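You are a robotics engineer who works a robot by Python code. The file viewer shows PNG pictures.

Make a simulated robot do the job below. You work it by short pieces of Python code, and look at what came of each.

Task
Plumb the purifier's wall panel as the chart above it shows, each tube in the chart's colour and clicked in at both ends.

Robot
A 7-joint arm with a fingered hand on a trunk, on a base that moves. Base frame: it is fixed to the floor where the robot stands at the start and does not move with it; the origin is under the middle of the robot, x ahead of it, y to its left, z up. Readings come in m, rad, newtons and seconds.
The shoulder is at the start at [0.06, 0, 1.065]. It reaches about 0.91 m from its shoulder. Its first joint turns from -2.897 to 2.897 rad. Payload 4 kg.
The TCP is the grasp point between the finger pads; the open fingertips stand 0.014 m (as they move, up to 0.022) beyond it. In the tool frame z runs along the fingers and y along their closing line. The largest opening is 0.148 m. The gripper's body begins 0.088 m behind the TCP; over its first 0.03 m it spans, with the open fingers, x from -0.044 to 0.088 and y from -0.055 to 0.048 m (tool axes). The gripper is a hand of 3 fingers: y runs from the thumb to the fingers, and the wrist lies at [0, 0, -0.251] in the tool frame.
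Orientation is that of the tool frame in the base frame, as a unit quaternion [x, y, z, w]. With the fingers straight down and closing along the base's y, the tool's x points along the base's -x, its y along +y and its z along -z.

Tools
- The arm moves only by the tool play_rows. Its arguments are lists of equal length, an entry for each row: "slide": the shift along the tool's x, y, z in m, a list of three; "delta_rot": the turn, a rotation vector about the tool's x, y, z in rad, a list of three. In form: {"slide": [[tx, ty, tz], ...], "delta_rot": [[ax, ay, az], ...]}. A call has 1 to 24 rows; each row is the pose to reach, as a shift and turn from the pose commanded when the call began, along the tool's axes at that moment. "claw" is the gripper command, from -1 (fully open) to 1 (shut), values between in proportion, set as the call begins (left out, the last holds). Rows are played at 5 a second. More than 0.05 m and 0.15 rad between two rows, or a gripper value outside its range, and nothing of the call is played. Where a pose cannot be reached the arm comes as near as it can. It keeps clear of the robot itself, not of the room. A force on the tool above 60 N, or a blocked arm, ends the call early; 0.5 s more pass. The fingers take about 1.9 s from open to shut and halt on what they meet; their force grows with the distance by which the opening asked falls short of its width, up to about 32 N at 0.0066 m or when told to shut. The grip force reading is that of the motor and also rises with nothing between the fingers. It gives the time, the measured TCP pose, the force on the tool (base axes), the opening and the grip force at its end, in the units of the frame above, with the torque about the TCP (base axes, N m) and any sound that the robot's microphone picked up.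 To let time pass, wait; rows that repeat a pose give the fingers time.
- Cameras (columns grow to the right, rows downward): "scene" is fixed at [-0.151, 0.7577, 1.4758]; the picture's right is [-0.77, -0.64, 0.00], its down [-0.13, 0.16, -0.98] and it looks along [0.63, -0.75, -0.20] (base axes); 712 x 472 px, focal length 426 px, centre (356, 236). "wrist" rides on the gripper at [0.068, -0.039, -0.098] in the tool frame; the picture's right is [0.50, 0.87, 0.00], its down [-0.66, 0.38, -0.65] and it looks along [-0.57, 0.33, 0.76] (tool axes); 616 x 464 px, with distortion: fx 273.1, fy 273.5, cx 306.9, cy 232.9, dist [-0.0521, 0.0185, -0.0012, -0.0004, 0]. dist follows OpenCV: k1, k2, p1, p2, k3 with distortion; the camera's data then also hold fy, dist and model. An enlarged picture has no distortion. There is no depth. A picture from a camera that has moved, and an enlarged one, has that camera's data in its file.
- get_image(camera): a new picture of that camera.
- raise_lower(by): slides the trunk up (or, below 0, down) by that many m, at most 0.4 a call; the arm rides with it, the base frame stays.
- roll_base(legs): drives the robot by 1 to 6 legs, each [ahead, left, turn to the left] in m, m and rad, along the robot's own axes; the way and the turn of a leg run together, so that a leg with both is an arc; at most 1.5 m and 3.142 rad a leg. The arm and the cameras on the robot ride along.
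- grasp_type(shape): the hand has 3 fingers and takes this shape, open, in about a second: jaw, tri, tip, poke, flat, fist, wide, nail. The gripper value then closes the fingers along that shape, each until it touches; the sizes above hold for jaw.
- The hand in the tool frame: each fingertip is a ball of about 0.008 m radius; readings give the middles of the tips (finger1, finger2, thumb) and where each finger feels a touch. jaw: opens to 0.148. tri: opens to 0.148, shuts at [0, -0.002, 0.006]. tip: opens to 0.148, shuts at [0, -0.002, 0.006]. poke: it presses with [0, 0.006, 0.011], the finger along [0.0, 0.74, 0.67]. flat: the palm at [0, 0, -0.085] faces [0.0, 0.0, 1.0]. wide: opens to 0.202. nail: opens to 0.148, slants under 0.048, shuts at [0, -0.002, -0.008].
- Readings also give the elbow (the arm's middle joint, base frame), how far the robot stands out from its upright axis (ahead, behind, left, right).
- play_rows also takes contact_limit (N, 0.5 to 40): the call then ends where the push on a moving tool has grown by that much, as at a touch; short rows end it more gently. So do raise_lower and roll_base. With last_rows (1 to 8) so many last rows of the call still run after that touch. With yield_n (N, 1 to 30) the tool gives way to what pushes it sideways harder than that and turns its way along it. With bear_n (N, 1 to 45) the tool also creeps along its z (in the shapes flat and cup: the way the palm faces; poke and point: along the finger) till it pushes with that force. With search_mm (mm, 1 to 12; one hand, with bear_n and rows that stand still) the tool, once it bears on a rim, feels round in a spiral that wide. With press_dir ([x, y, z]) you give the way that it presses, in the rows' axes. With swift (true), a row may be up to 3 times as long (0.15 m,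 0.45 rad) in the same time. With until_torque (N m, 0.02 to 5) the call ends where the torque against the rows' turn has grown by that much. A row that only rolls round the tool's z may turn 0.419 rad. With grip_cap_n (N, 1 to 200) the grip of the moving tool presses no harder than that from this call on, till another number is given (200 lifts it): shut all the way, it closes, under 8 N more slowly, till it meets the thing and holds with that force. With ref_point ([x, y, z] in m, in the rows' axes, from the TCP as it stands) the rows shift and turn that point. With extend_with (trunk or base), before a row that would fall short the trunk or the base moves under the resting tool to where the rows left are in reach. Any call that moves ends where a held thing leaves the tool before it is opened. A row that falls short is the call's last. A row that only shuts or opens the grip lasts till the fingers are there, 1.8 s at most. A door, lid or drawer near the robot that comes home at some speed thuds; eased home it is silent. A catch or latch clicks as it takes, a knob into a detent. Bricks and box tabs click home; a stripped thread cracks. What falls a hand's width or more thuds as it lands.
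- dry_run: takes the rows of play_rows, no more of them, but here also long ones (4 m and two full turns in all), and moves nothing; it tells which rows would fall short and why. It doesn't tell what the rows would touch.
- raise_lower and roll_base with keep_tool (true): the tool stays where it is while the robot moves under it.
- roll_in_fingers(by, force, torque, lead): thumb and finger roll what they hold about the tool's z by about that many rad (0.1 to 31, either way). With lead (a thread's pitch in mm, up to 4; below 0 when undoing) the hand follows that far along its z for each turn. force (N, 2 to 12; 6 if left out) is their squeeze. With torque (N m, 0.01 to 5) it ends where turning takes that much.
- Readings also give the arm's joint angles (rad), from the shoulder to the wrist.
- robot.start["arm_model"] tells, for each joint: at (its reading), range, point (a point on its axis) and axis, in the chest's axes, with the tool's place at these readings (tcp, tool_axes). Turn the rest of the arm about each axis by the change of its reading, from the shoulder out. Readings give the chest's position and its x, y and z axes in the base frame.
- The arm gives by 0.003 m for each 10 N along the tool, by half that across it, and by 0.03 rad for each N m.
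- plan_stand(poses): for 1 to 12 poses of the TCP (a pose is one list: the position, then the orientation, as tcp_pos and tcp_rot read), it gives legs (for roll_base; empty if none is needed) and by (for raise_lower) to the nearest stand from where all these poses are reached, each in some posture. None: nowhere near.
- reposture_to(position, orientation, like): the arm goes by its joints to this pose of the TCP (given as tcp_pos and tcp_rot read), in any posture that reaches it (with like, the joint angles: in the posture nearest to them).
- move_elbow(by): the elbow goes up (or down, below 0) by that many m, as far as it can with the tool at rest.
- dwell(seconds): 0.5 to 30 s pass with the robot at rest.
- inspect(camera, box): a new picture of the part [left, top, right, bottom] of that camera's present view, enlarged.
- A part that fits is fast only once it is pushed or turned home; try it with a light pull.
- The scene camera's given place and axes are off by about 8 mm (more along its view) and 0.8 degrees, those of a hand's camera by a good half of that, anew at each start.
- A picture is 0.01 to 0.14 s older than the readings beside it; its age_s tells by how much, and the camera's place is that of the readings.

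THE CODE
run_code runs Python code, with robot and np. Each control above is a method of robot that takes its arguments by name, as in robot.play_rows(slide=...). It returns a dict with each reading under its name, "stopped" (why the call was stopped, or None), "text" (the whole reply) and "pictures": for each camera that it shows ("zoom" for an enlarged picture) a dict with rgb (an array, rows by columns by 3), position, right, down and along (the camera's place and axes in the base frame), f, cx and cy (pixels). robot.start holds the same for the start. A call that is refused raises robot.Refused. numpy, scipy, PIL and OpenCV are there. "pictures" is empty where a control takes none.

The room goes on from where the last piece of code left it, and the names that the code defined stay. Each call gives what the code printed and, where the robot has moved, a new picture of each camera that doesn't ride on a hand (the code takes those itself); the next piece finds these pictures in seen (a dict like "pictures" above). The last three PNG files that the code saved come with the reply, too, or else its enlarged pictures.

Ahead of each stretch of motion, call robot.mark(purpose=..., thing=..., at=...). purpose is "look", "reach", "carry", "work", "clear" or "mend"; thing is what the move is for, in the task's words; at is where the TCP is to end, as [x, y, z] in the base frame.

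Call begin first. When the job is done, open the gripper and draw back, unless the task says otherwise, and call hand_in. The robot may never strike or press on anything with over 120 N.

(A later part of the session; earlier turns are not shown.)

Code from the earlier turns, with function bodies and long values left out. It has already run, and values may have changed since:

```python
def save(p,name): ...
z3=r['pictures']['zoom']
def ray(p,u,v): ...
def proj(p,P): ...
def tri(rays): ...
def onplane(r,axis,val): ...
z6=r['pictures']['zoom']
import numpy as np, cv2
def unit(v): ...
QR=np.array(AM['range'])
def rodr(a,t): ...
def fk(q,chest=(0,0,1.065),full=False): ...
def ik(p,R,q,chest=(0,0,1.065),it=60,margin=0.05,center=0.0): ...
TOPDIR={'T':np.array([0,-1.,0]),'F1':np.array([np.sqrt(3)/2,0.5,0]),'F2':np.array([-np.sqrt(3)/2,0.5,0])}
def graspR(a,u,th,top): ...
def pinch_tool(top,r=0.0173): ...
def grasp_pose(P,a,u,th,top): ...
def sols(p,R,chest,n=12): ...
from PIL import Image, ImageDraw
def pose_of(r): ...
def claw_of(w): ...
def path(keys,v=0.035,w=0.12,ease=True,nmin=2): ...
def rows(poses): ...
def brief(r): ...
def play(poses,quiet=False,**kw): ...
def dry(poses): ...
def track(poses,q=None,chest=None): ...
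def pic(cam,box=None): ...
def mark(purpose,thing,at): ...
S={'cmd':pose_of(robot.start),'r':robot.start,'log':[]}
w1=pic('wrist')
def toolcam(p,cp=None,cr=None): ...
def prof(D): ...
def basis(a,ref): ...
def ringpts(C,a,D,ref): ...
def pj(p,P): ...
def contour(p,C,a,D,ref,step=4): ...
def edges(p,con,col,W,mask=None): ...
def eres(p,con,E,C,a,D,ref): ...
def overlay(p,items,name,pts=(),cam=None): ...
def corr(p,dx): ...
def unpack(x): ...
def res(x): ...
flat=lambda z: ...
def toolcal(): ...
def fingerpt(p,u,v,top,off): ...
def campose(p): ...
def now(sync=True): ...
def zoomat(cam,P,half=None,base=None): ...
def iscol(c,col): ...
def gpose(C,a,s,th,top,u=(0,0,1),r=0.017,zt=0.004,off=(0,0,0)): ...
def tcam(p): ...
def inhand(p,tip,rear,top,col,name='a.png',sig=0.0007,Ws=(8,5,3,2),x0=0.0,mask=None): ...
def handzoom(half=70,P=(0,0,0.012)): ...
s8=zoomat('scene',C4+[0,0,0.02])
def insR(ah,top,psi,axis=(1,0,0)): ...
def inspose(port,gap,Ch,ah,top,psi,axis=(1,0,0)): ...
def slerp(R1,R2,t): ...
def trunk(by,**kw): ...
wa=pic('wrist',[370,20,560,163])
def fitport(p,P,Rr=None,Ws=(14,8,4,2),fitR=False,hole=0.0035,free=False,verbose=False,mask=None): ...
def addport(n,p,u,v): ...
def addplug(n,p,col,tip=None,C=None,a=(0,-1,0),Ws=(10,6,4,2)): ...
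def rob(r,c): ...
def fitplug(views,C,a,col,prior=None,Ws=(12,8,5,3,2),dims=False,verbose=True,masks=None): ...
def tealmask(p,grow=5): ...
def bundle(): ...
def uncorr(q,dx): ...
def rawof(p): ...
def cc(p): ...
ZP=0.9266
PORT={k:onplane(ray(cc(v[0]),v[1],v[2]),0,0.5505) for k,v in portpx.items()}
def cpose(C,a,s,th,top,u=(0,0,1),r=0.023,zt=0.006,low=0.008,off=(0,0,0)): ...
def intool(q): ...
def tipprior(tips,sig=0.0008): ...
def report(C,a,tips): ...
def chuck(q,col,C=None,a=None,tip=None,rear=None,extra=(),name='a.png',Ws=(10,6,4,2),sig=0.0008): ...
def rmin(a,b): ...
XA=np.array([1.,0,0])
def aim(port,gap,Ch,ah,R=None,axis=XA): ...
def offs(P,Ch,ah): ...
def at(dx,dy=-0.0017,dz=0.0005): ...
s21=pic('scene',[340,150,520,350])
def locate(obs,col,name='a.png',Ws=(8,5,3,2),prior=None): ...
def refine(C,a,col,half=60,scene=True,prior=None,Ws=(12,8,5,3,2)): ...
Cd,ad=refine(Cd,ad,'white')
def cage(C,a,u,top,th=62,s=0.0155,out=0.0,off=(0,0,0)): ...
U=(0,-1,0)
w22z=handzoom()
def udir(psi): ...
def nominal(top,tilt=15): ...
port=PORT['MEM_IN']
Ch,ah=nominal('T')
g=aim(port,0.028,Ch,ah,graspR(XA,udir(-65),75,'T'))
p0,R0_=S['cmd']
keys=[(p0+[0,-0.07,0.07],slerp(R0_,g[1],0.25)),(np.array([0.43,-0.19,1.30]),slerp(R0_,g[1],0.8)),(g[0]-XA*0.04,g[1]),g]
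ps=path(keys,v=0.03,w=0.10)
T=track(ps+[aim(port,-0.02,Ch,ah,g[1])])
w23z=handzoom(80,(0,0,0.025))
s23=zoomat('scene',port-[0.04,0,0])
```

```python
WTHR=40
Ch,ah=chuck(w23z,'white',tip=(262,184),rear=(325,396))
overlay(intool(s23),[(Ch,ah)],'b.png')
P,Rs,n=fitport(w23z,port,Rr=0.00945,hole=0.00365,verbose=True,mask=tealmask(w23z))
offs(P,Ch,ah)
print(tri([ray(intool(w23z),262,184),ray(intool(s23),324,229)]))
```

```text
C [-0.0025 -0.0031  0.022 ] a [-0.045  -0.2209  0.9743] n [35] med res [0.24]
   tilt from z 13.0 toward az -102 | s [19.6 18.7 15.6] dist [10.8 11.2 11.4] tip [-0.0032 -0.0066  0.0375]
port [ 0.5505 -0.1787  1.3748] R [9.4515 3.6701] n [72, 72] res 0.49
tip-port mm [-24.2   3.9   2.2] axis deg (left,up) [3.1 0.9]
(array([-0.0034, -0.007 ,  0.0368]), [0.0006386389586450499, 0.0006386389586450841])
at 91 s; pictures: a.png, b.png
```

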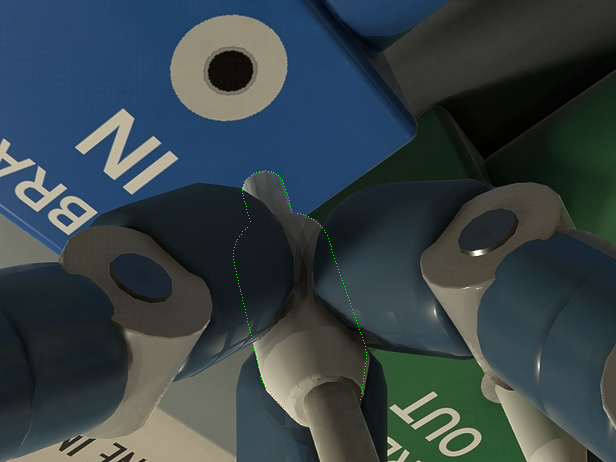

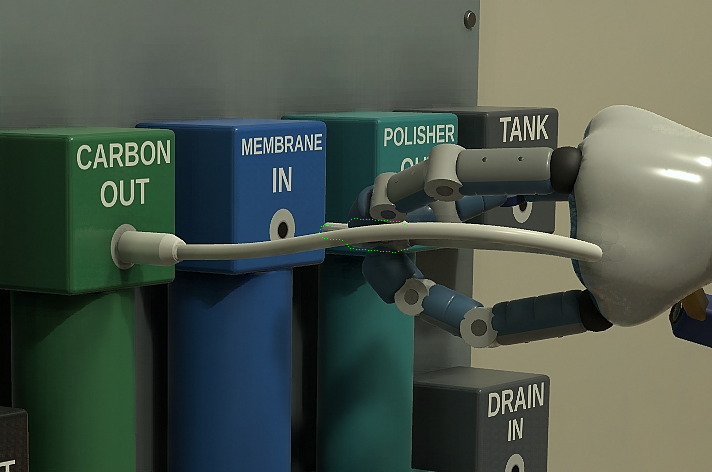

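```python
def feel(P,Ch,ah,g0,limit=5,deep=0.010):
    gs=[g for g in (0.016,0.011,0.007,0.004) if g<g0-0.002]+[0.002,0.0005]+list(-np.arange(0.001,deep+1e-6,0.0015))
    ps=[aim(P,g,Ch,ah) for g in gs]
    r=play(ps,contact_limit=limit);return r
def look_in(port,Ch,ah,col,Ws=(8,4,2),sync=True):
    now(sync);q=handzoom(75,tuple(Ch));s=zoomat('scene',port-[0.02,0,0])
    C,a=chuck(q,col,Ch,ah,Ws=Ws);overlay(intool(s),[(C,a)],'b.png')
    P,Rs,n=fitport(q,S.get('P',port),Rr=0.00945,hole=0.00365,verbose=True,mask=tealmask(q))
    d=offs(P,C,a);S['q']=(q,s);return P,C,a,d
mark('work','white tube: push the stem into MEMBRANE IN',aim(P,-0.016,Ch,ah)[0])
S['P']=P
r=feel(P,Ch,ah,0.024)
P,Ch2,ah2,d=look_in(port,Ch,ah,'white')
```

```text
t 93.9 stop None | p [ 0.5195 -0.1808  1.374 ] dcmd mm [-2.9  0.2 -0.2] deg [ 0.09 -0.42  0.19] | F [-3.9, 1.6, -0.5] M [-0.04, -0.02, 0.14] | w 0.0116 gf 22.3 | q [-1.031, -0.934, -1.1, 2.053, -0.426, 0.185, -2.365]
    {'touch': [[0.0037, 0.004, 0.0038], [-0.0072, 0.0046, 0.0042], [-0.001, -0.0062, 0.0047]], "joints allow a turn about the tool's z of": [6.283, -1.396]}
cam-pose [ 0.5202 -0.1823  1.3752] vs cmd mm [-2.2 -1.2  1. ] deg [ 0.26 -0.37  0.14] vs read [ 0.7 -1.5  1.2] tips [[0.0085, 0.0047, 0.0041], [-0.0112, 0.0069, 0.0046], [0.0005, -0.0108, 0.0034]]
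C [-0.0032 -0.0021  0.0225] a [-0.083  -0.1437  0.9861] n [45] med res [0.26]
   tilt from z 9.5 toward az -120 | s [20.1 18.3 17.9] dist [10.9 11.4 11.6] tip [-0.0045 -0.0044  0.0382]
port [ 0.5505 -0.1802  1.3751] R [9.4509 3.4626] n [21, 16] res 0.16
tip-port mm [8.1 3.  1.2] axis deg (left,up) [5.1 0.5]
at 94 s; pictures: scene, a.png, b.png
```

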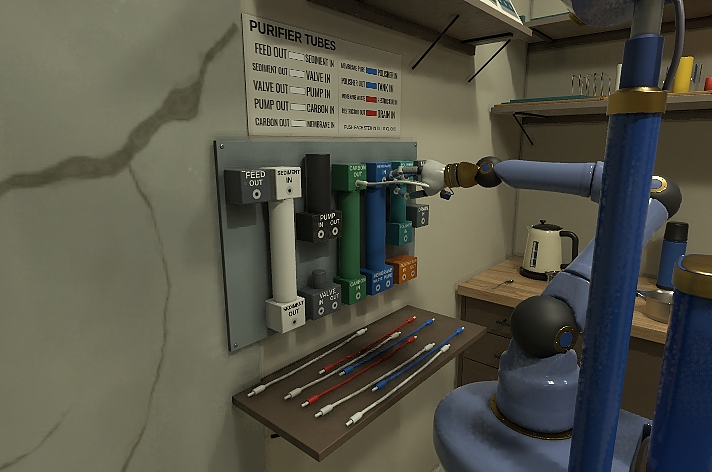

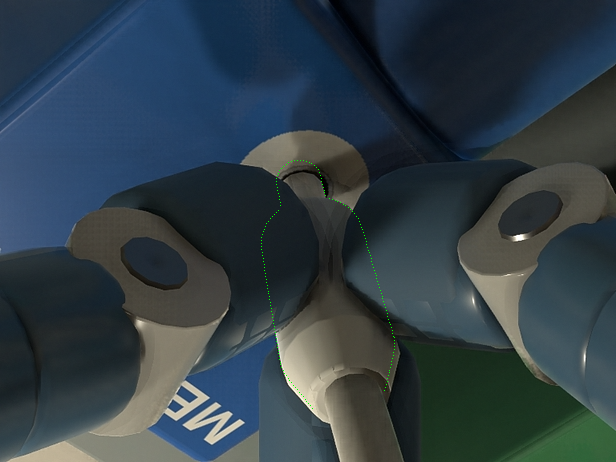

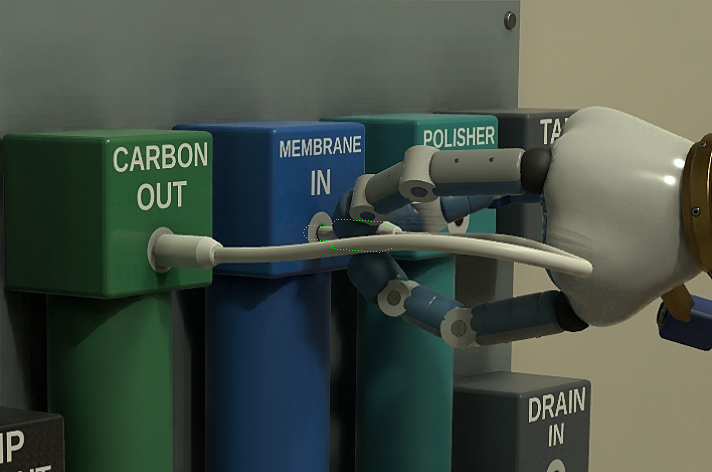

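```python
def push(dist,limit=24,step=0.002):
    p,R=S['cmd'];n=int(np.ceil(dist/step))
    return play([(p+XA*d,R) for d in np.linspace(dist/n,dist,n)],contact_limit=limit)
def pull(f=6.5):
    r=S['r'];p,R=S['cmd']
    d=(-r['force'][0]+f)*0.00046+0.0016
    mark('work','light pull to check that the stem is fast',np.array(r['tcp_pos'])-XA*0.001)
    x0=r['tcp_pos'][0];r=play([(p-XA*d*k,R) for k in (0.35,0.7,0.9,1,1,1)]);print('   moved back mm',round((x0-r['tcp_pos'][0])*1e3,1));return r
r=push(0.0175)
if r.get('heard'): r=pull()
now(False);q=handzoom(75,tuple(Ch));save(q,'a.png');s=zoomat('scene',port-[0.02,0,0]);save(s,'b.png')
```

```text
t 96.2 stop None | p [ 0.5317 -0.1808  1.3746] dcmd mm [-6.   1.5 -0.6] deg [-0.26 -0.08 -0.03] | F [-16.0, 1.0, -2.3] M [0.0, 0.0, 0.09] | w 0.0117 gf 22.2 | q [-1.077, -0.915, -1.133, 2.025, -0.431, 0.175, -2.36]
    {'touch': [[0.0043, 0.0053, 0.0038], [-0.0077, 0.0057, 0.0033], [-0.0014, -0.0051, 0.0054]], "joints allow a turn about the tool's z of": [6.283, -1.396], 'heard': 'snap'}
t 97.9 stop None | p [ 0.5308 -0.1814  1.3737] dcmd mm [ 5.1  0.9 -1.5] deg [-0.26 -0.11 -0.19] | F [4.9, 1.6, 1.8] M [-0.04, -0.06, 0.02] | w 0.0116 gf 22.6 | q [-1.059, -0.92, -1.121, 2.037, -0.433, 0.175, -2.356]
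    {'mean force': [3.79, 1.91, 0.84], 'touch': [[0.0034, 0.0051, 0.0037], [-0.0072, 0.0046, 0.004], [-0.0013, -0.0057, 0.005]], "joints allow a turn about the tool's z of": [6.283, -1.396]}
   moved back mm 0.9
cam-pose [ 0.531  -0.1802  1.3741] vs cmd mm [ 5.3  2.  -1.1] deg [-0.25 -0.1  -0.13] vs read [0.2 1.2 0.4] tips [[0.0072, 0.0057, 0.0043], [-0.0101, 0.0078, 0.0051], [0.0004, -0.0098, 0.0036]]
at 98 s; pictures: scene, a.png, b.png
```

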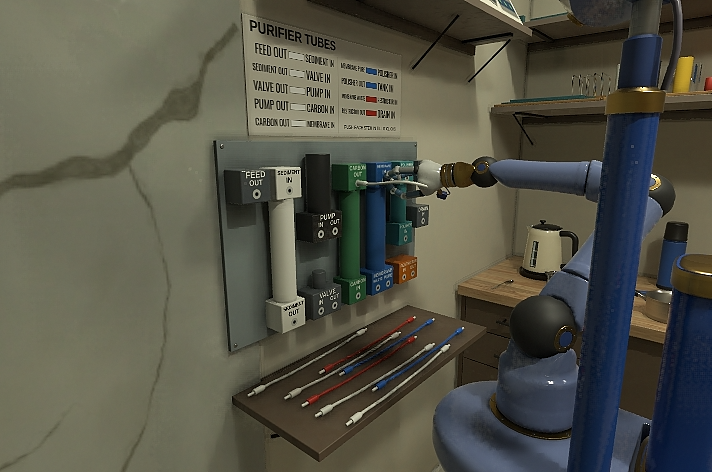

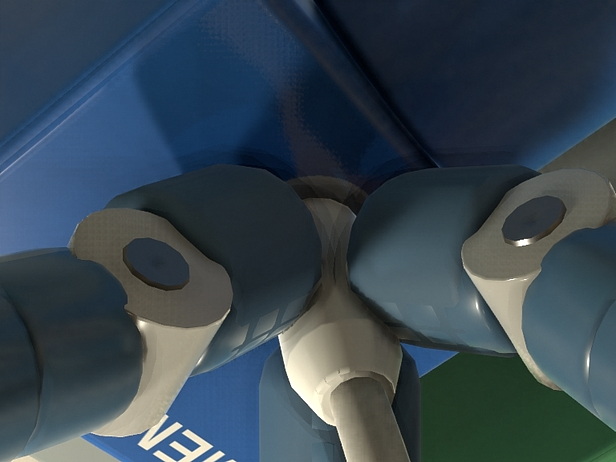

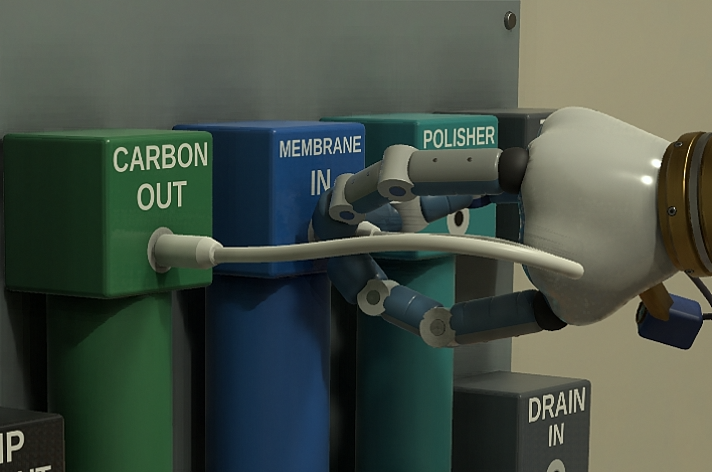

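```python
lib7 = r'''
from scipy.optimize import minimize
LT=0.358;NS=18;HS=LT/NS
ROD=dict(Lg=0.10,mp=0.12)
def rod(A,dA,B=None,dB=None,init=None,floor=True):
    """A: rear of a plug, dA: way the tube leaves it; the same for B (None: free end with a plug)"""
    k=ROD['Lg']**3
    def dirs(x):
        d=x.reshape(-1,3);return d/np.linalg.norm(d,axis=1)[:,None]
    def pts(x): return A+np.vstack([np.zeros(3),np.cumsum(dirs(x)*HS,0)])
    def f(x):
        d=dirs(x);P=pts(x);o=[(d[0]-dA)*np.sqrt(2*k/HS),(np.diff(d,axis=0)*np.sqrt(k/HS)).ravel(),(np.linalg.norm(x.reshape(-1,3),axis=1)-1)*0.1]
        o.append(np.sqrt(2*HS*(P[1:,2]-0.3)))
        if B is not None: o+=[(d[-1]+dB)*np.sqrt(2*k/HS),(P[-1]-B)*60]
        else: o.append([np.sqrt(2*ROD['mp']*((P[-1]+d[-1]*0.018)[2]-0.3))])
        return np.concatenate(o)
    if init is None:
        t=(np.arange(NS)+0.5)/NS
        if B is None: init=dA*np.exp(-3*t)[:,None]+np.array([0,0,-1.])*(1-np.exp(-3*t))[:,None]
        else: init=dA*np.maximum(0,1-2*t)[:,None]-dB*np.maximum(0,2*t-1)[:,None]+(unit(B-A)*0.6)*np.sin(np.pi*t)[:,None]**2
        init=init/np.linalg.norm(init,axis=1)[:,None]
    s=minimize(lambda x:0.5*np.sum(f(x)**2),np.ravel(init),method='L-BFGS-B',options=dict(maxiter=600,maxfun=10**6,ftol=1e-14))
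    return pts(s.x)
def loop(a,b=None):
    D=unit([-1,0,-0.08]);A=PORT[a]+D*0.03
    if b is None:
        P=rod(A,D);return np.vstack([PORT[a],P,P[-1]+unit(P[-1]-P[-2])*0.0455])
    return np.vstack([PORT[a],rod(A,D,PORT[b]+D*0.03,D),PORT[b]])
'''
open('lib7.py','w').write(lib7); exec(lib7)
import time
for Lg,mp in ((0.10,0.12),(0.12,0.2),(0.11,0.1)):
    ROD.update(Lg=Lg,mp=mp);t=time.time();P=loop('CARBON_OUT');print(Lg,mp,P[-2],P[-1],round(time.time()-t,1))
    im=Image.fromarray(s21['rgb']);d=ImageDraw.Draw(im)
    for x,y in pj(cc(s21),P):d.ellipse((x-2,y-2,x+2,y+2),outline=(255,0,255))
    if Lg==0.10:im.save('a.png')
print('seen rear [0.3902 -0.0721 1.0767] tip [0.3864 -0.0723 1.032]')
```

```text
0.1 0.12 [ 0.454  -0.0673  1.0399] [ 0.4537 -0.0673  0.9944] 0.3
0.12 0.2 [ 0.4389 -0.0673  1.0458] [ 0.4382 -0.0673  1.0003] 0.3
0.11 0.1 [ 0.4393 -0.0673  1.0451] [ 0.4384 -0.0673  0.9996] 0.3
seen rear [0.3902 -0.0721 1.0767] tip [0.3864 -0.0723 1.032]
at 98 s; pictures: a.png
```

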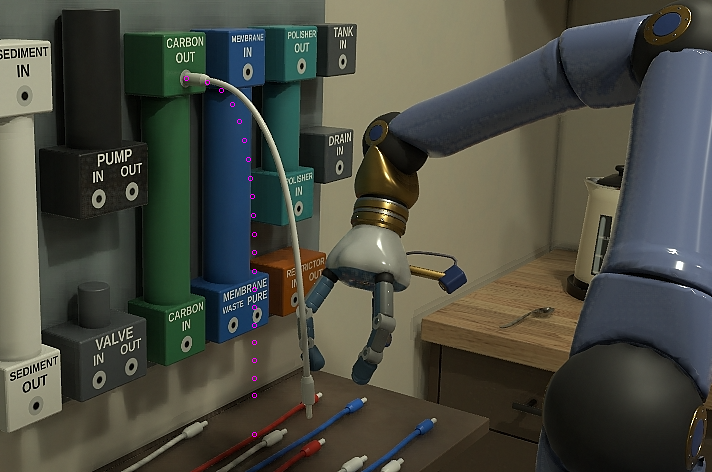

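```python
for Lg,mp in ((0.17,0.12),(0.19,0.2),(0.18,0.2),(0.21,0.35),(0.16,0.1)):
    ROD.update(Lg=Lg,mp=mp);P=loop('CARBON_OUT');print(Lg,mp,P[-2],P[-1])
ROD.update(Lg=0.185,mp=0.2);P=loop('CARBON_OUT')
im=Image.fromarray(s21['rgb']);d=ImageDraw.Draw(im)
for x,y in pj(cc(s21),P):d.ellipse((x-2,y-2,x+2,y+2),outline=(255,0,255))
im.save('a.png')
CONN={'W0':('CARBON_OUT','MEM_IN'),'Wa':('FEED_OUT','SED_IN'),'Wb':('SED_OUT','VALVE_IN'),'Wc':('VALVE_OUT','PUMP_IN'),'Wd':('PUMP_OUT','CARBON_IN'),'Ba':('MEM_PURE','POL_IN'),'Bb':('POL_OUT','TANK_IN'),'Ra':('MEM_WASTE','RES_IN'),'Rb':('RES_OUT','DRAIN_IN')}
LOOPS={k:loop(*v) for k,v in CONN.items()}
for k,P in LOOPS.items(): print(k,'apex',P[P[:,0].argmin()],'lowest',P[P[:,2].argmin()])
s0=pic('scene',[210,135,490,355]);im=Image.fromarray(s0['rgb']);d=ImageDraw.Draw(im)
for k,P in LOOPS.items(): d.line([tuple(x) for x in pj(cc(s0),P)],fill={'W':(255,255,0),'B':(0,200,255),'R':(255,60,60)}[k[0]],width=2)
im.save('b.png')
```

```text
0.17 0.12 [ 0.3531 -0.0673  1.0805] [ 0.3434 -0.0673  1.036 ]
0.19 0.2 [ 0.3445 -0.0673  1.0857] [ 0.334  -0.0673  1.0414]
0.18 0.2 [ 0.3589 -0.0673  1.0785] [ 0.3505 -0.0673  1.0337]
0.21 0.35 [ 0.3476 -0.0673  1.085 ] [ 0.3381 -0.0673  1.0405]
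0.16 0.1 [ 0.3633 -0.0673  1.0753] [ 0.3547 -0.0673  1.0306]
W0 apex [ 0.3755 -0.1225  1.3479] lowest [ 0.3755 -0.1225  1.3479]
Wa apex [0.3727 0.2008 1.3468] lowest [0.3727 0.2008 1.3468]
Wb apex [0.3727 0.1148 1.046 ] lowest [0.3727 0.1148 1.046 ]
Wc apex [0.3941 0.0488 1.1622] lowest [0.5008 0.0239 1.0721]
Wd apex [ 0.3994 -0.0185  1.1608] lowest [ 0.5008 -0.067   1.0723]
Ba apex [ 0.381  -0.2532  1.1201] lowest [ 0.4612 -0.2042  1.0678]
Bb apex [ 0.3734 -0.3357  1.3473] lowest [ 0.3734 -0.3357  1.3473]
Ra apex [ 0.3787 -0.2191  1.0479] lowest [ 0.3787 -0.2191  1.0479]
Rb apex [ 0.3855 -0.3627  1.1452] lowest [ 0.4808 -0.3333  1.0708]
at 98 s; pictures: a.png, b.png
```

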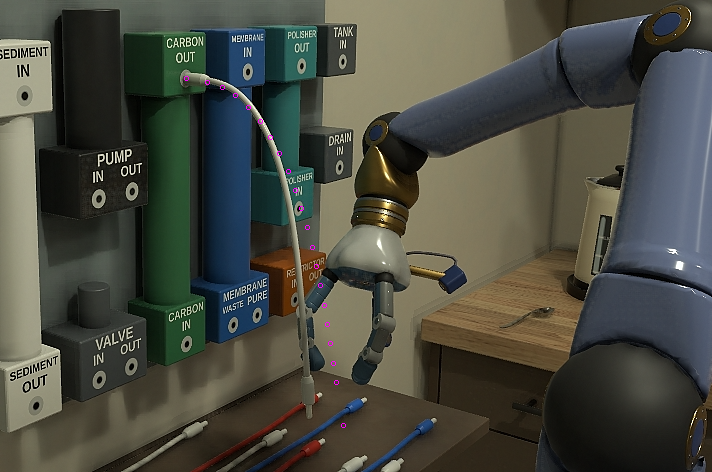

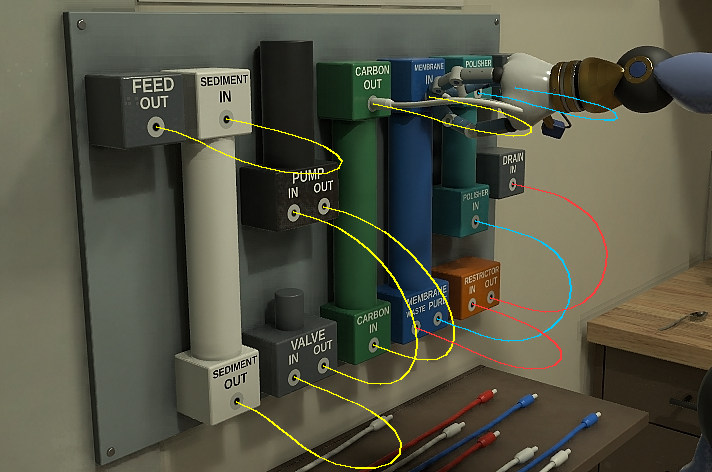

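```python
ROD.update(Lg=0.143,mp=0.1);print(loop('CARBON_OUT')[-2:]);LOOPS={k:loop(*v) for k,v in CONN.items()}
for n,(p,u,v) in {'front_left':(z3,246,436),'back_left':(z3,6,280),'back_right':(z6,328,34),'front_right':(s8,630,283),'right_mid':(s8,465,245)}.items():
    print(n,onplane(ray(cc(p),u,v),2,0.92))
print('wrist corner',onplane(ray(cc(w1),364,9),2,0.92), onplane(ray(cc(wa),0,58),2,0.92),onplane(ray(cc(wa),170,0),2,0.92))
lib8 = r'''
def finger_pts(r):
    k1=np.interp(r,[0.01,0.03,0.082],[0.049,0.0575,0.067]);k2=np.interp(r,[0.01,0.03,0.082],[0.031,0.045,0.0775])
    return np.array([(0.04,-0.085),(k1,-0.041),(k2,-0.013),(r,0.005)])
def hand_spheres(r):
    P=[];Rr=[];L=[]
    for nm,t in TOPDIR.items():
        f=finger_pts(r)
        for i in range(3):
            for s in np.linspace(0,1,4)[(0 if i==0 else 1):]:
                x=f[i]*(1-s)+f[i+1]*s;P.append(t*x[0]+[0,0,x[1]]);Rr.append(0.011 if i==0 else 0.0098 if (i==1 or s<1) else 0.0085);L.append(nm)
        P.append(t*0.03+[0,0,-0.103]);Rr.append(0.021);L.append('palm')
    for z,rr in ((-0.112,0.033),(-0.135,0.036),(-0.16,0.037),(-0.19,0.042),(-0.22,0.044),(-0.251,0.048)):
        P.append(np.array([0,0,z]));Rr.append(rr);L.append('body' if z>-0.2 else 'wrist')
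    P.append(np.array([0.080,-0.043,-0.108]));Rr.append(0.019);L.append('cam')
    P.append(np.array([0.055,-0.03,-0.112]));Rr.append(0.012);L.append('cam')
    return np.array(P),np.array(Rr),np.array(L)
BOX={'shelf':([0.343,-0.432,0.900],[0.62,0.287,0.920]),'wall':([0.618,-2,0],[1,2,3]),'panel':([0.607,-0.44,1.03],[0.7,0.295,1.48]),
 'blocks':([0.5505,-0.413,1.057],[0.7,0.191,1.43]),'feed':([0.5505,0.1,1.357],[0.7,0.277,1.43])}
DONE=['W0']
def dens(P,n=3): return np.concatenate([np.linspace(P[i],P[i+1],n,endpoint=False) for i in range(len(P)-1)])
def clear(poses,r=0.02,chest=None,q=None,extra={},skip=(),show=0.02):
    chest=np.array(S['r']['chest position'] if chest is None else chest,float);T=track(poses,q,chest);H,Rr,L=hand_spheres(r);best={}
    curves={k:dens(LOOPS[k]) for k in DONE};curves.update({k:dens(v) for k,v in extra.items()})
    for i,((p,R),t) in enumerate(zip(poses,T)):
        pts=fk(t[:7],chest,True)[2];s=np.linspace(0,1,9)[:,None]
        X=np.vstack([p+H@R.T,pts[3]*(1-s)+pts[5]*s,pts[1]*(1-s)+pts[3]*s]);rr=np.r_[Rr,np.linspace(0.055,0.04,9),[0.057]*9];LL=np.r_[L,['forearm']*9,['upper']*9]
        for k,(lo,hi) in BOX.items():
            d=np.maximum(np.array(lo)-X,X-np.array(hi));d=np.linalg.norm(np.maximum(d,0),axis=1)+np.minimum(d.max(1),0)-rr;j=d.argmin()
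            if k not in best or d[j]<best[k][0]:best[k]=(d[j],i,LL[j])
        for k,Cv in curves.items():
            d=np.linalg.norm(X[:,None]-Cv[None],axis=2).min(1)-rr-0.0035;j=d.argmin()
            if k not in best or d[j]<best[k][0]:best[k]=(d[j],i,LL[j])
        d=np.linalg.norm(np.c_[np.maximum(np.linalg.norm(X[:-9,:2]-chest[:2],axis=1)-0.15,0),np.maximum(X[:-9,2]-(chest[2]-0.29),0)],axis=1)-0.1-rr[:-9];j=d.argmin()
        if 'dome' not in best or d[j]<best['dome'][0]:best['dome']=(d[j],i,LL[j])
    mg=np.minimum(T[:,:7]-QR[:,0],QR[:,1]-T[:,:7]).min(0)
    print('  n',len(poses),'q end',np.round(T[-1,:7],2),'err %.4f'%T[:,7].max(),'lim %.2f@j%d'%(mg.min(),mg.argmin()+1),'|q6|min %.2f'%np.abs(T[:,5]).min(),'dq %.2f'%(np.abs(np.diff(T[:,:7],axis=0)).max() if len(T)>1 else 0),'|',', '.join('%s %.0f@%d %s'%(k,v[0]*1e3,v[1],v[2]) for k,v in best.items() if v[0]<show and k not in skip))
    return T[-1,:7]
def pathfrom(start,keys,**kw):
    old=S['cmd'];S['cmd']=start
    try: return path(keys,**kw)
    finally: S['cmd']=old
'''
open('lib8.py','w').write(lib8); exec(lib8)
sL=pic('scene',[235,355,385,440]);sR=pic('scene',[355,300,475,380]);save(sL,'a.png');save(sR,'b.png')
```

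```text
[[ 0.3909 -0.0673  1.0633]
 [ 0.3859 -0.0673  1.0181]]
front_left [0.3424 0.2864 0.92  ]
back_left [0.6219 0.287  0.92  ]
back_right [ 0.6217 -0.4315  0.92  ]
front_right [ 0.3425 -0.4319  0.92  ]
right_mid [ 0.4302 -0.421   0.92  ]
wrist corner [ 0.3417 -0.4311  0.92  ] [ 0.6027 -0.4334  0.92  ] [ 0.5188 -0.4329  0.92  ]
at 98 s; pictures: a.png, b.png
```

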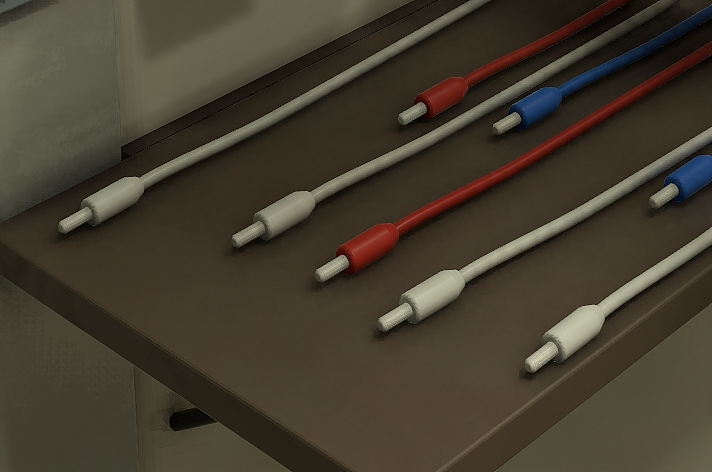

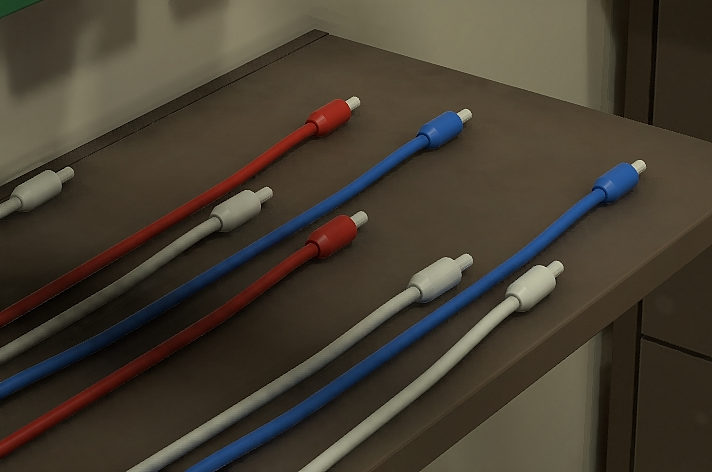

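```python
WTHR=75
PL={}
for n,col,p,tip,sg in (('T9L','white',sL,(61,229),1),('T7L','white',sL,(234,243),1),('T5L','red',sL,(318,277),1),('T3L','white',sL,(380,326),1),('T1L','white',sL,(528,366),1),('T8L','red',sL,(400,120),1),('T6L','blue',sL,(495,130),1),('T2L','blue',sL,(652,203),1),
   ('T8R','red',sR,(358,102),-1),('T6R','blue',sR,(470,114),-1),('T2R','blue',sR,(644,164),-1),('T9R','white',sR,(73,172),-1)):
    q=cc(p);a=np.array([0,sg,0.]);C=onplane(ray(q,*tip),2,ZP)-a*0.0155;print(n,end=' ')
    C,a,_=fitplug([q],C,a,col,prior=lambda C,a:[(C[2]-ZP)/0.0002,a[2]/0.005],Ws=(4,3,3,2));a[2]=0;PL[n]=(C,unit(a))
def seqBb(chest,q,psi=-45,verbose=True):
    C,a=PL['T6R'];A=gpose(C,a,0.021,45,'T',off=(0,0,0.035));B=gpose(C,a,0.021,45,'T',off=(0,0,0.002));E=(B[0]+[0,-0.132,-0.012],B[1])
    st=(np.array([0.51,-0.22,1.39])+[chest[0],chest[1],chest[2]-1.15],S['cmd'][1])
    q=clear(pathfrom(st,[(np.array([0.40,-0.30,1.2]),slerp(st[1],A[1],0.6)),(A[0]+[-0.02,0,0.06],A[1]),A]),chest=chest,q=q)
    q=clear(pathfrom(A,[B])+pathfrom(B,[(E[0]+[0,0,0.014],B[1])])+[E],chest=chest,q=q)
    Ch,ah=nominal('T');G=aim(PORT['POL_OUT'],0.028,Ch,ah,graspR(XA,udir(psi),75,'T'))
    q=clear(pathfrom(E,[(E[0]+[-0.02,0.03,0.17],slerp(E[1],G[1],0.15)),(np.array([0.45,-0.32,1.33]),slerp(E[1],G[1],0.8)),G])+[aim(PORT['POL_OUT'],-0.016,Ch,ah,G[1])],chest=chest,q=q)
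    g=cage([0.387,-0.29,1.046],[-0.09,0,-1],(0,-1,0),'T')
    q=clear(pathfrom(G,[(G[0]+[-0.03,-0.05,0.05],G[1]),(np.array([0.42,-0.42,1.38]),slerp(G[1],g[1],0.5)),(g[0]+[0,-0.1,0.08],g[1]),g]),chest=chest,q=q)
    G2=aim(PORT['TANK_IN'],0.028,Ch,ah,graspR(XA,udir(-75),75,'T'))
    q=clear(pathfrom(g,[(g[0]+[0,-0.07,0.07],slerp(g[1],G2[1],0.25)),(np.array([0.43,-0.39,1.30]),slerp(g[1],G2[1],0.8)),G2])+[aim(PORT['TANK_IN'],-0.016,Ch,ah,G2[1])],chest=chest,q=q)
    return q
for chest in ((-0.1,-0.07,1.15),(-0.1,-0.2,1.15),(-0.1,-0.2,1.08),(-0.1,-0.3,1.1)):
    print(chest);seqBb(chest,S['r']['joint angles'])
```

```text
T9L C [0.5873 0.2538 0.9266] a [-0.0433  0.9991 -0.    ] n [58] med res [0.3]
T7L C [0.5159 0.2082 0.9266] a [0.0025 1.     0.    ] n [55] med res [0.26]
T5L C [0.4664 0.2013 0.9266] a [0.0065 1.     0.0001] n [63] med res [0.25]
T3L C [0.4188 0.2075 0.9266] a [0.0455 0.999  0.0001] n [62] med res [0.22]
T1L C [0.3528 0.1867 0.9266] a [-0.0265  0.9996  0.0001] n [60] med res [0.24]
T8L C [0.5345 0.0823 0.9266] a [-0.0224  0.9997 -0.0001] n [48] med res [0.26]
T6L C [0.4907 0.0579 0.9266] a [0.0024 1.     0.0001] n [50] med res [0.29]
T2L C [0.3881 0.0576 0.9266] a [0.0072 1.     0.0001] n [47] med res [0.28]
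T8R C [ 0.545  -0.3285  0.9266] a [ 0.0374 -0.9993 -0.0002] n [41] med res [0.53]
T6R C [ 0.4903 -0.3532  0.9266] a [ 0.0191 -0.9998 -0.0002] n [41] med res [0.28]
T2R C [ 0.3881 -0.3533  0.9266] a [ 0.0129 -0.9999 -0.0002] n [41] med res [0.35]
T9R C [ 0.6064 -0.1568  0.9266] a [ 0.0532 -0.9986 -0.0001] n [46] med res [0.32]
(-0.1, -0.07, 1.15)
  n 17 q end [-0.13  0.9  -0.46  1.49 -0.63  0.77 -1.27] err 0.0000 lim 0.45@j4 |q6|min 0.23 dq 0.22 | blocks 16@16 wrist, W0 3@12 forearm
  n 9 q end [ 0.15  1.07 -0.43  1.28 -0.63  0.64 -1.42] err 0.0000 lim 0.99@j2 |q6|min 0.64 dq 0.06 | shelf -3@8 F2, blocks 16@0 wrist
  n 19 q end [ 1.69  0.83  1.71  1.65 -0.22  0.28 -2.95] err 0.0000 lim 0.05@j7 |q6|min 0.17 dq 0.68 | shelf 10@0 F2, blocks 1@18 T
  n 21 q end [ 1.17  0.94  1.01  1.24 -0.32  1.55 -1.81] err 0.0000 lim 0.05@j7 |q6|min 0.35 dq 0.17 | 
  n 17 q end [ 1.61  1.11  1.73  1.38 -0.19  0.49 -2.74] err 0.0000 lim 0.26@j7 |q6|min 0.49 dq 0.14 | blocks 1@16 T
(-0.1, -0.2, 1.15)
  n 17 q end [ 0.16  0.86  0.35  1.52 -1.16  1.24 -0.83] err 0.0000 lim 0.35@j4 |q6|min 0.18 dq 0.34 | blocks 16@16 wrist, W0 4@11 wrist
  n 9 q end [ 0.34  0.95  0.26  1.48 -1.27  1.04 -0.91] err 0.0000 lim 0.78@j6 |q6|min 1.04 dq 0.05 | shelf -3@8 F2, blocks 16@0 wrist
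  n 19 q end [-1.39 -0.54 -1.35  1.88  0.07  0.03 -2.95] err 0.0000 lim 0.05@j7 |q6|min 0.03 dq 0.52 | shelf 10@0 F2, blocks 1@18 T
  n 21 q end [-2.08 -0.71 -2.21  1.59 -0.1   1.28 -1.72] err 0.0000 lim 0.05@j7 |q6|min 0.10 dq 0.18 | 
  n 17 q end [-1.45 -0.89 -1.41  1.76  0.18  0.15 -2.88] err 0.0000 lim 0.12@j7 |q6|min 0.15 dq 0.17 | blocks 1@16 T
(-0.1, -0.2, 1.08)
  n 17 q end [-0.05  0.71  0.05  1.5  -0.9   1.19 -1.04] err 0.0000 lim 0.46@j4 |q6|min 0.26 dq 0.23 | blocks 16@16 wrist, W0 4@11 wrist
  n 9 q end [ 0.15  0.8  -0.03  1.49 -0.98  0.96 -1.12] err 0.0000 lim 0.84@j6 |q6|min 0.96 dq 0.05 | shelf -3@8 F2, blocks 16@0 wrist
  n 19 q end [-1.35 -0.44 -1.31  1.69  0.18  0.23 -2.95] err 0.0000 lim 0.05@j7 |q6|min 0.23 dq 0.32 | shelf 10@0 F2, blocks 1@18 T
  n 21 q end [-2.07 -0.63 -2.17  1.48 -0.04  1.44 -1.7 ] err 0.0000 lim 0.06@j7 |q6|min 0.29 dq 0.22 | 
  n 17 q end [-1.44 -0.69 -1.45  1.58  0.44  0.32 -2.95] err 0.0000 lim 0.05@j7 |q6|min 0.32 dq 0.20 | blocks 1@16 T
(-0.1, -0.3, 1.1)
  n 17 q end [ 0.06  0.85  0.52  1.42 -1.11  1.49 -0.8 ] err 0.0000 lim 0.39@j4 |q6|min 0.20 dq 0.32 | blocks 16@16 wrist, W0 4@11 wrist
  n 9 q end [ 0.27  0.87  0.44  1.53 -1.23  1.26 -0.85] err 0.0000 lim 0.54@j6 |q6|min 1.26 dq 0.05 | shelf -3@8 F2, blocks 16@0 wrist
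  n 19 q end [-1.23 -0.27 -1.11  1.82  0.13  0.06 -2.72] err 0.0000 lim 0.29@j7 |q6|min 0.06 dq 0.38 | shelf 10@0 F2, blocks 1@18 T
  n 21 q end [-0.49  0.57 -1.02  1.67  0.85  1.58 -2.26] err 0.0000 lim 0.24@j6 |q6|min 0.12 dq 0.19 | 
  n 17 q end [-1.43 -0.64 -1.3   1.81  0.34  0.05 -2.78] err 0.0000 lim 0.22@j7 |q6|min 0.05 dq 0.21 | blocks 1@16 T
at 98 s; pictures: none, as the robot has not moved
```

```python
def seqBb(chest,q,psi=-80,psi2=-95):
    C,a=PL['T6R'];A=gpose(C,a,0.021,45,'T',off=(0,0,0.035));B=gpose(C,a,0.021,45,'T',off=(0,0,0.002));E=(B[0]+[0,-0.132,-0.012],B[1])
    st=(np.array([0.51,-0.22,1.39])+[chest[0],chest[1],chest[2]-1.15],S['cmd'][1])
    q=clear(pathfrom(st,[(np.array([0.40,-0.38,1.12]),slerp(st[1],A[1],0.6)),(A[0]+[-0.02,0,0.04],A[1]),A]),chest=chest,q=q)
    q=clear(pathfrom(A,[B])+pathfrom(B,[(E[0]+[0,0,0.014],B[1])])+[E],chest=chest,q=q)
    Ch,ah=nominal('T');G=aim(PORT['POL_OUT'],0.028,Ch,ah,graspR(XA,udir(psi),75,'T'))
    q=clear(pathfrom(E,[(E[0]+[-0.02,0.03,0.17],slerp(E[1],G[1],0.25)),(np.array([0.45,-0.32,1.33]),slerp(E[1],G[1],0.85)),G])+[aim(PORT['POL_OUT'],-0.016,Ch,ah,G[1])],chest=chest,q=q)
    g=cage([0.387,-0.29,1.046],[-0.09,0,-1],(0,-1,0),'T')
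    q=clear(pathfrom(G,[(G[0]+[-0.03,-0.05,0.02],G[1]),(np.array([0.42,-0.42,1.33]),slerp(G[1],g[1],0.5)),(g[0]+[0,-0.1,0.08],g[1]),g]),chest=chest,q=q)
    G2=aim(PORT['TANK_IN'],0.028,Ch,ah,graspR(XA,udir(psi2),75,'T'))
    q=clear(pathfrom(g,[(g[0]+[0,-0.07,0.07],slerp(g[1],G2[1],0.25)),(np.array([0.43,-0.39,1.30]),slerp(g[1],G2[1],0.8)),G2])+[aim(PORT['TANK_IN'],-0.016,Ch,ah,G2[1])],chest=chest,q=q)
    return q
for chest in ((-0.1,-0.25,1.06),(-0.1,-0.25,1.0),(-0.07,-0.22,1.0),(-0.1,-0.15,1.03)):
    print(chest);seqBb(chest,S['r']['joint angles'])
```

```text
(-0.1, -0.25, 1.06)
  n 16 q end [-0.01  0.71  0.25  1.46 -0.96  1.35 -0.97] err 0.0000 lim 0.39@j4 |q6|min 0.21 dq 0.29 | blocks 16@15 wrist
  n 9 q end [ 0.19  0.76  0.17  1.52 -1.06  1.11 -1.04] err 0.0000 lim 0.68@j6 |q6|min 1.11 dq 0.05 | shelf -3@8 F2, blocks 16@0 wrist
  n 18 q end [-1.39 -0.49 -1.24  1.77  0.75  0.06 -2.95] err 0.0000 lim 0.05@j7 |q6|min 0.06 dq 0.40 | shelf 11@0 F1, blocks 1@17 T
  n 20 q end [-0.39  0.61 -1.1   1.53  0.84  1.75 -2.32] err 0.0000 lim 0.05@j6 |q6|min 0.13 dq 0.33 | 
  n 17 q end [-1.42 -0.67 -1.36  1.69  0.82  0.17 -2.95] err 0.0000 lim 0.05@j7 |q6|min 0.17 dq 0.20 | blocks 1@16 T
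(-0.1, -0.25, 1.0)
  n 16 q end [-0.16  0.62  0.02  1.39 -0.8   1.37 -1.15] err 0.0000 lim 0.48@j4 |q6|min 0.27 dq 0.21 | blocks 16@15 wrist
  n 9 q end [ 0.04  0.66 -0.05  1.47 -0.87  1.11 -1.22] err 0.0000 lim 0.66@j6 |q6|min 1.11 dq 0.05 | shelf -3@8 F2, blocks 16@0 wrist
  n 18 q end [-1.24 -0.25 -1.27  1.57  0.96  0.32 -2.94] err 0.0000 lim 0.06@j7 |q6|min 0.32 dq 0.42 | shelf 11@0 F1, blocks 1@17 T
  n 20 q end [ 0.32  0.36 -0.03  1.38  0.44  1.66 -1.92] err 0.0000 lim 0.05@j6 |q6|min 0.35 dq 0.34 | 
  n 17 q end [-1.41 -0.36 -1.58  1.5   1.12  0.46 -2.95] err 0.0000 lim 0.05@j7 |q6|min 0.46 dq 0.81 | blocks 1@16 T
(-0.07, -0.22, 1.0)
  n 16 q end [-0.11  0.52  0.02  1.56 -0.83  1.29 -1.13] err 0.0000 lim 0.46@j4 |q6|min 0.29 dq 0.18 | blocks 16@15 wrist
  n 9 q end [ 0.1   0.59 -0.06  1.6  -0.91  1.03 -1.21] err 0.0000 lim 0.74@j6 |q6|min 1.03 dq 0.05 | shelf -3@8 F2, blocks 16@0 wrist
  n 18 q end [-1.03 -0.32 -1.12  1.63  0.92  0.37 -2.94] err 0.0000 lim 0.05@j7 |q6|min 0.37 dq 0.33 | shelf 11@0 F1, blocks 1@17 T
  n 20 q end [ 0.56  0.31  0.17  1.46  0.37  1.65 -1.95] err 0.0000 lim 0.05@j6 |q6|min 0.42 dq 0.43 | 
  n 17 q end [-1.24 -0.39 -1.49  1.52  1.11  0.54 -2.95] err 0.0000 lim 0.05@j7 |q6|min 0.54 dq 1.16 | blocks 1@16 T
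(-0.1, -0.15, 1.03)
  n 16 q end [-0.27  0.67 -0.43  1.47 -0.61  1.06 -1.35] err 0.0000 lim 0.51@j4 |q6|min 0.29 dq 0.16 | blocks 16@15 wrist
  n 9 q end [-0.02  0.79 -0.44  1.41 -0.61  0.84 -1.47] err 0.0000 lim 0.98@j6 |q6|min 0.84 dq 0.06 | shelf -3@8 F2, blocks 16@0 wrist
  n 18 q end [-1.41 -0.49 -1.47  1.53  0.73  0.36 -2.95] err 0.0000 lim 0.05@j7 |q6|min 0.36 dq 0.70 | shelf 11@0 F1, blocks 1@17 T
  n 20 q end [-2.19 -0.59 -2.43  1.25  0.07  1.66 -1.84] err 0.0169 lim 0.05@j6 |q6|min 0.43 dq 0.19 | 
  n 17 q end [-1.53 -0.58 -1.72  1.36  0.88  0.55 -2.91] err 0.0000 lim 0.05@j7 |q6|min 0.55 dq 0.37 | blocks 1@16 T
at 98 s; pictures: none, as the robot has not moved
```

```python
def margins(T):
    mg=np.minimum(T[:,:7]-QR[:,0],QR[:,1]-T[:,:7]).min(0);return mg.min(),mg.argmin()+1,np.abs(np.diff(T[:,:7],axis=0)).max(),T[:,7].max()
def bestq(p,R,chest,q7=None):
    best=None
    for q5 in (-1,1):
      for q7s in ((-2.5,-1,1,2.5) if q7 is None else (q7,)):
        q,e1,e2=ik(p,R,[0,0.6,0,1.7,q5,0.9,q7s],chest,center=0.2)
        if e1<1e-3 and e2<5e-3 and q[5]>0:
            c=np.minimum(q-QR[:,0],QR[:,1]-q).min()
            if best is None or c>best[0]:best=(c,q)
    return None if best is None else best[1]
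res=[]
for top in ('T','F1'):
  for yaw in (0,20):
    a=np.array([np.sin(np.radians(yaw)),-np.cos(np.radians(yaw)),0])
    E=gpose([0.49,-0.484,0.915],a,0.021,45,top)
    for by in (0,-0.12,-0.25,-0.42):
      for cz in (1.02,1.14):
        chest=(-0.08,by,cz);q=bestq(*E,chest)
        if q is None: continue
        for psi in (-60,-30,0,30):
            Ch,ah=nominal(top);G=aim(PORT['POL_OUT'],0.028,Ch,ah,graspR(XA,udir(psi),75,top))
            ps=pathfrom(E,[(E[0]+[-0.02,0.03,0.17],slerp(E[1],G[1],0.25)),(np.array([0.45,-0.32,1.33]),slerp(E[1],G[1],0.85)),G])+[aim(PORT['POL_OUT'],-0.016,Ch,ah,G[1])]
            T=track(ps,q,chest);m=margins(T)
            if m[0]>0.2 and m[2]<0.35 and m[3]<1e-3: print(top,yaw,by,cz,psi,np.round(m,2),np.round(q,2),np.round(T[-1,:7],2))
```

```text
T 0 -0.12 1.14 0 [0.4  4.   0.34 0.  ] [ 0.12  0.95 -0.3   1.47 -0.86  0.7  -1.18] [-1.11 -0.29 -1.36  1.82 -2.3  -0.21 -1.17]
T 0 -0.25 1.02 -60 [0.68 4.   0.19 0.  ] [-0.44  0.79 -0.78  1.57 -0.34  0.86 -1.49] [-1.45 -0.6  -1.07  1.63 -0.84  0.37 -1.79]
T 0 -0.25 1.02 -30 [0.66 4.   0.18 0.  ] [-0.44  0.79 -0.78  1.57 -0.34  0.86 -1.49] [-1.56 -0.61 -1.04  1.56 -1.07  0.61 -2.09]
T 0 -0.25 1.02 0 [0.59 7.   0.19 0.  ] [-0.44  0.79 -0.78  1.57 -0.34  0.86 -1.49] [-1.62 -0.58 -1.02  1.54 -1.26  0.76 -2.41]
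T 0 -0.25 1.02 30 [0.3 7.  0.2 0. ] [-0.44  0.79 -0.78  1.57 -0.34  0.86 -1.49] [-1.64 -0.53 -1.02  1.58 -1.46  0.84 -2.7 ]
T 0 -0.42 1.02 -60 [0.72 4.   0.25 0.  ] [-0.72  0.81 -0.73  1.5  -0.31  1.12 -1.28] [-1.57 -0.31 -1.02  1.65 -1.24  0.38 -1.09]
T 0 -0.42 1.02 -30 [0.75 4.   0.28 0.  ] [-0.72  0.81 -0.73  1.5  -0.31  1.12 -1.28] [-1.73 -0.28 -1.1   1.54 -1.14  0.6  -1.7 ]
T 0 -0.42 1.02 0 [0.77 4.   0.32 0.  ] [-0.72  0.81 -0.73  1.5  -0.31  1.12 -1.28] [-1.75 -0.15 -1.18  1.47 -1.06  0.69 -2.19]
T 0 -0.42 1.02 30 [0.43 7.   0.26 0.  ] [-0.72  0.81 -0.73  1.5  -0.31  1.12 -1.28] [-1.64 -0.02 -1.12  1.45 -1.09  0.73 -2.58]
T 0 -0.42 1.14 -60 [0.37 4.   0.26 0.  ] [-0.56  0.96 -0.47  1.52 -0.46  0.98 -1.02] [-1.43 -0.24 -1.02  2.01 -2.37  0.3   0.12]
T 0 -0.42 1.14 -30 [0.42 4.   0.16 0.  ] [-0.56  0.96 -0.47  1.52 -0.46  0.98 -1.02] [-1.25 -0.16 -0.84  1.93 -1.71  0.31 -0.94]
T 0 -0.42 1.14 0 [0.46 4.   0.17 0.  ] [-0.56  0.96 -0.47  1.52 -0.46  0.98 -1.02] [-1.28 -0.11 -0.81  1.87 -1.51  0.48 -1.6 ]
T 0 -0.42 1.14 30 [0.48 4.   0.16 0.  ] [-0.56  0.96 -0.47  1.52 -0.46  0.98 -1.02] [-1.27 -0.04 -0.76  1.85 -1.55  0.63 -2.  ]
T 20 0 1.14 -60 [0.29 7.   0.29 0.  ] [ 0.47  0.93 -0.19  1.48 -1.27  0.33 -1.3 ] [ 1.68  1.07  1.82  1.49 -0.42  0.49 -2.71]
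T 20 -0.25 1.02 -60 [0.59 4.   0.24 0.  ] [-0.32  0.55 -0.55  1.86 -0.82  0.58 -1.38] [-1.28 -0.43 -1.1   1.63 -0.13  0.27 -2.34]
T 20 -0.25 1.02 -30 [0.52 7.   0.25 0.  ] [-0.32  0.55 -0.55  1.86 -0.82  0.58 -1.38] [-1.29 -0.39 -1.07  1.56 -0.47  0.42 -2.48]
T 20 -0.25 1.02 0 [0.29 7.   0.26 0.  ] [-0.32  0.55 -0.55  1.86 -0.82  0.58 -1.38] [-1.25 -0.31 -1.01  1.54 -0.69  0.5  -2.71]
T 20 -0.25 1.14 -60 [0.32 4.   0.24 0.  ] [-0.19  0.78 -0.39  1.88 -1.21  0.47 -0.87] [-1.24 -0.45 -1.2   1.99 -0.91 -0.11 -1.6 ]
T 20 -0.25 1.14 -30 [0.31 4.   0.24 0.  ] [-0.19  0.78 -0.39  1.88 -1.21  0.47 -0.87] [-1.18 -0.39 -1.1   1.95 -1.13  0.06 -1.82]
T 20 -0.25 1.14 0 [0.29 4.   0.2  0.  ] [-0.19  0.78 -0.39  1.88 -1.21  0.47 -0.87] [-0.88 -0.24 -0.84  1.94 -1.16  0.1  -2.14]
T 20 -0.25 1.14 30 [0.26 4.   0.16 0.  ] [-0.19  0.78 -0.39  1.88 -1.21  0.47 -0.87] [-0.61 -0.18 -0.54  1.97 -1.73  0.22 -1.99]
T 20 -0.42 1.02 -60 [0.63 4.   0.25 0.  ] [-0.84  0.65 -0.78  1.81 -0.49  0.78 -1.37] [-1.55 -0.3  -1.01  1.65 -1.23  0.38 -1.1 ]
T 20 -0.42 1.02 -30 [0.63 4.   0.28 0.  ] [-0.84  0.65 -0.78  1.81 -0.49  0.78 -1.37] [-1.73 -0.28 -1.1   1.54 -1.14  0.6  -1.7 ]
T 20 -0.42 1.02 0 [0.64 4.   0.33 0.  ] [-0.84  0.65 -0.78  1.81 -0.49  0.78 -1.37] [-1.77 -0.16 -1.19  1.47 -1.08  0.7  -2.18]
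T 20 -0.42 1.02 30 [0.43 7.   0.29 0.  ] [-0.84  0.65 -0.78  1.81 -0.49  0.78 -1.37] [-1.68 -0.02 -1.17  1.45 -1.09  0.73 -2.57]
T 20 -0.42 1.14 0 [0.26 3.   0.32 0.  ] [-0.89  0.99 -0.85  1.83 -0.21  0.52 -1.4 ] [-2.22  0.22 -1.99  1.87 -1.01  0.18 -1.89]
T 20 -0.42 1.14 30 [0.42 4.   0.31 0.  ] [-0.89  0.99 -0.85  1.83 -0.21  0.52 -1.4 ] [-2.06  0.26 -1.78  1.85 -1.24  0.34 -2.11]
F1 0 0 1.02 -60 [0.77 6.   0.14 0.  ] [ 0.04  1.08 -0.99  1.16  0.22  0.74  2.02] [ 0.62  0.36 -0.35  1.07  1.49  1.18  0.76]
F1 0 0 1.02 -30 [0.86 6.   0.2  0.  ] [ 0.04  1.08 -0.99  1.16  0.22  0.74  2.02] [ 0.55  0.32 -0.38  1.05  1.32  1.11  0.39]
F1 0 0 1.02 0 [0.9 4.  0.3 0. ] [ 0.04  1.08 -0.99  1.16  0.22  0.74  2.02] [ 0.42  0.25 -0.45  1.13  1.18  0.96 -0.05]
F1 0 0 1.14 -60 [0.78 4.   0.31 0.  ] [ 0.09  1.23 -0.85  1.19  0.1   0.56  2.22] [1.54 0.47 0.99 1.49 1.17 0.75 0.43]
F1 0 0 1.14 30 [0.53 4.   0.25 0.  ] [ 0.09  1.23 -0.85  1.19  0.1   0.56  2.22] [-0.24  0.23 -1.09  1.67 -1.48 -0.73  2.02]
F1 0 -0.12 1.02 -60 [0.8 2.  0.2 0. ] [-0.3   1.01 -1.09  1.45  0.18  0.72  2.17] [-1.41 -0.64 -1.31  1.43 -0.06  0.47  1.55]
F1 0 -0.42 1.02 0 [0.25 3.   0.33 0.  ] [-0.95  1.11 -1.26  1.5   0.26  1.11  2.5 ] [-2.24  0.13 -1.99  1.47 -0.45  0.5   1.63]
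F1 0 -0.42 1.14 0 [0.37 3.   0.3  0.  ] [-0.95  1.39 -1.25  1.52  0.54  1.    2.48] [-2.04  0.34 -1.92  1.87 -0.08  0.11  1.47]
F1 0 -0.42 1.14 30 [0.48 4.   0.24 0.  ] [-0.95  1.39 -1.25  1.52  0.54  1.    2.48] [-1.91  0.5  -1.83  1.85 -0.32  0.15  1.33]
F1 20 0 1.02 -60 [0.82 6.   0.14 0.  ] [ 0.1   0.86 -0.8   1.45  0.25  0.36  1.57] [ 0.79  0.35 -0.07  1.07  1.37  1.12  0.77]
F1 20 0 1.02 -30 [0.91 6.   0.15 0.  ] [ 0.1   0.86 -0.8   1.45  0.25  0.36  1.57] [ 0.77  0.31 -0.05  1.05  1.18  1.04  0.41]
F1 20 0 1.02 0 [0.89 4.   0.23 0.  ] [ 0.1   0.86 -0.8   1.45  0.25  0.36  1.57] [ 0.73  0.23 -0.02  1.13  1.03  0.88 -0.  ]
F1 20 0 1.14 -60 [0.79 4.   0.31 0.  ] [ 0.18  1.04 -0.66  1.48  0.01  0.14  1.88] [1.72 0.83 1.57 1.49 0.34 0.48 0.92]
F1 20 0 1.14 30 [0.55 4.   0.23 0.  ] [ 0.18  1.04 -0.66  1.48  0.01  0.14  1.88] [ 0.3   0.13 -0.44  1.67 -1.59 -0.59  2.01]
F1 20 -0.12 1.02 -60 [0.74 4.   0.2  0.  ] [-0.28  0.79 -0.96  1.72  0.1   0.33  1.86] [-0.31  0.14 -1.07  1.43  1.49  0.99  0.71]
F1 20 -0.12 1.02 -30 [0.7  4.   0.27 0.  ] [-0.28  0.79 -0.96  1.72  0.1   0.33  1.86] [-1.36 -0.44 -1.4   1.39  0.08  0.53  1.05]
F1 20 -0.42 1.02 0 [0.23 3.   0.31 0.  ] [-1.09  0.93 -1.23  1.81  0.14  0.71  2.32] [-2.28  0.12 -2.01  1.47 -0.48  0.5   1.65]
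F1 20 -0.42 1.14 0 [0.37 3.   0.29 0.  ] [-1.07  1.25 -1.18  1.83  0.54  0.58  2.18] [-2.04  0.35 -1.92  1.87 -0.04  0.11  1.43]
F1 20 -0.42 1.14 30 [0.42 4.   0.24 0.  ] [-1.07  1.25 -1.18  1.83  0.54  0.58  2.18] [-1.9   0.51 -1.83  1.85 -0.25  0.15  1.27]
at 98 s; pictures: none, as the robot has not moved
```

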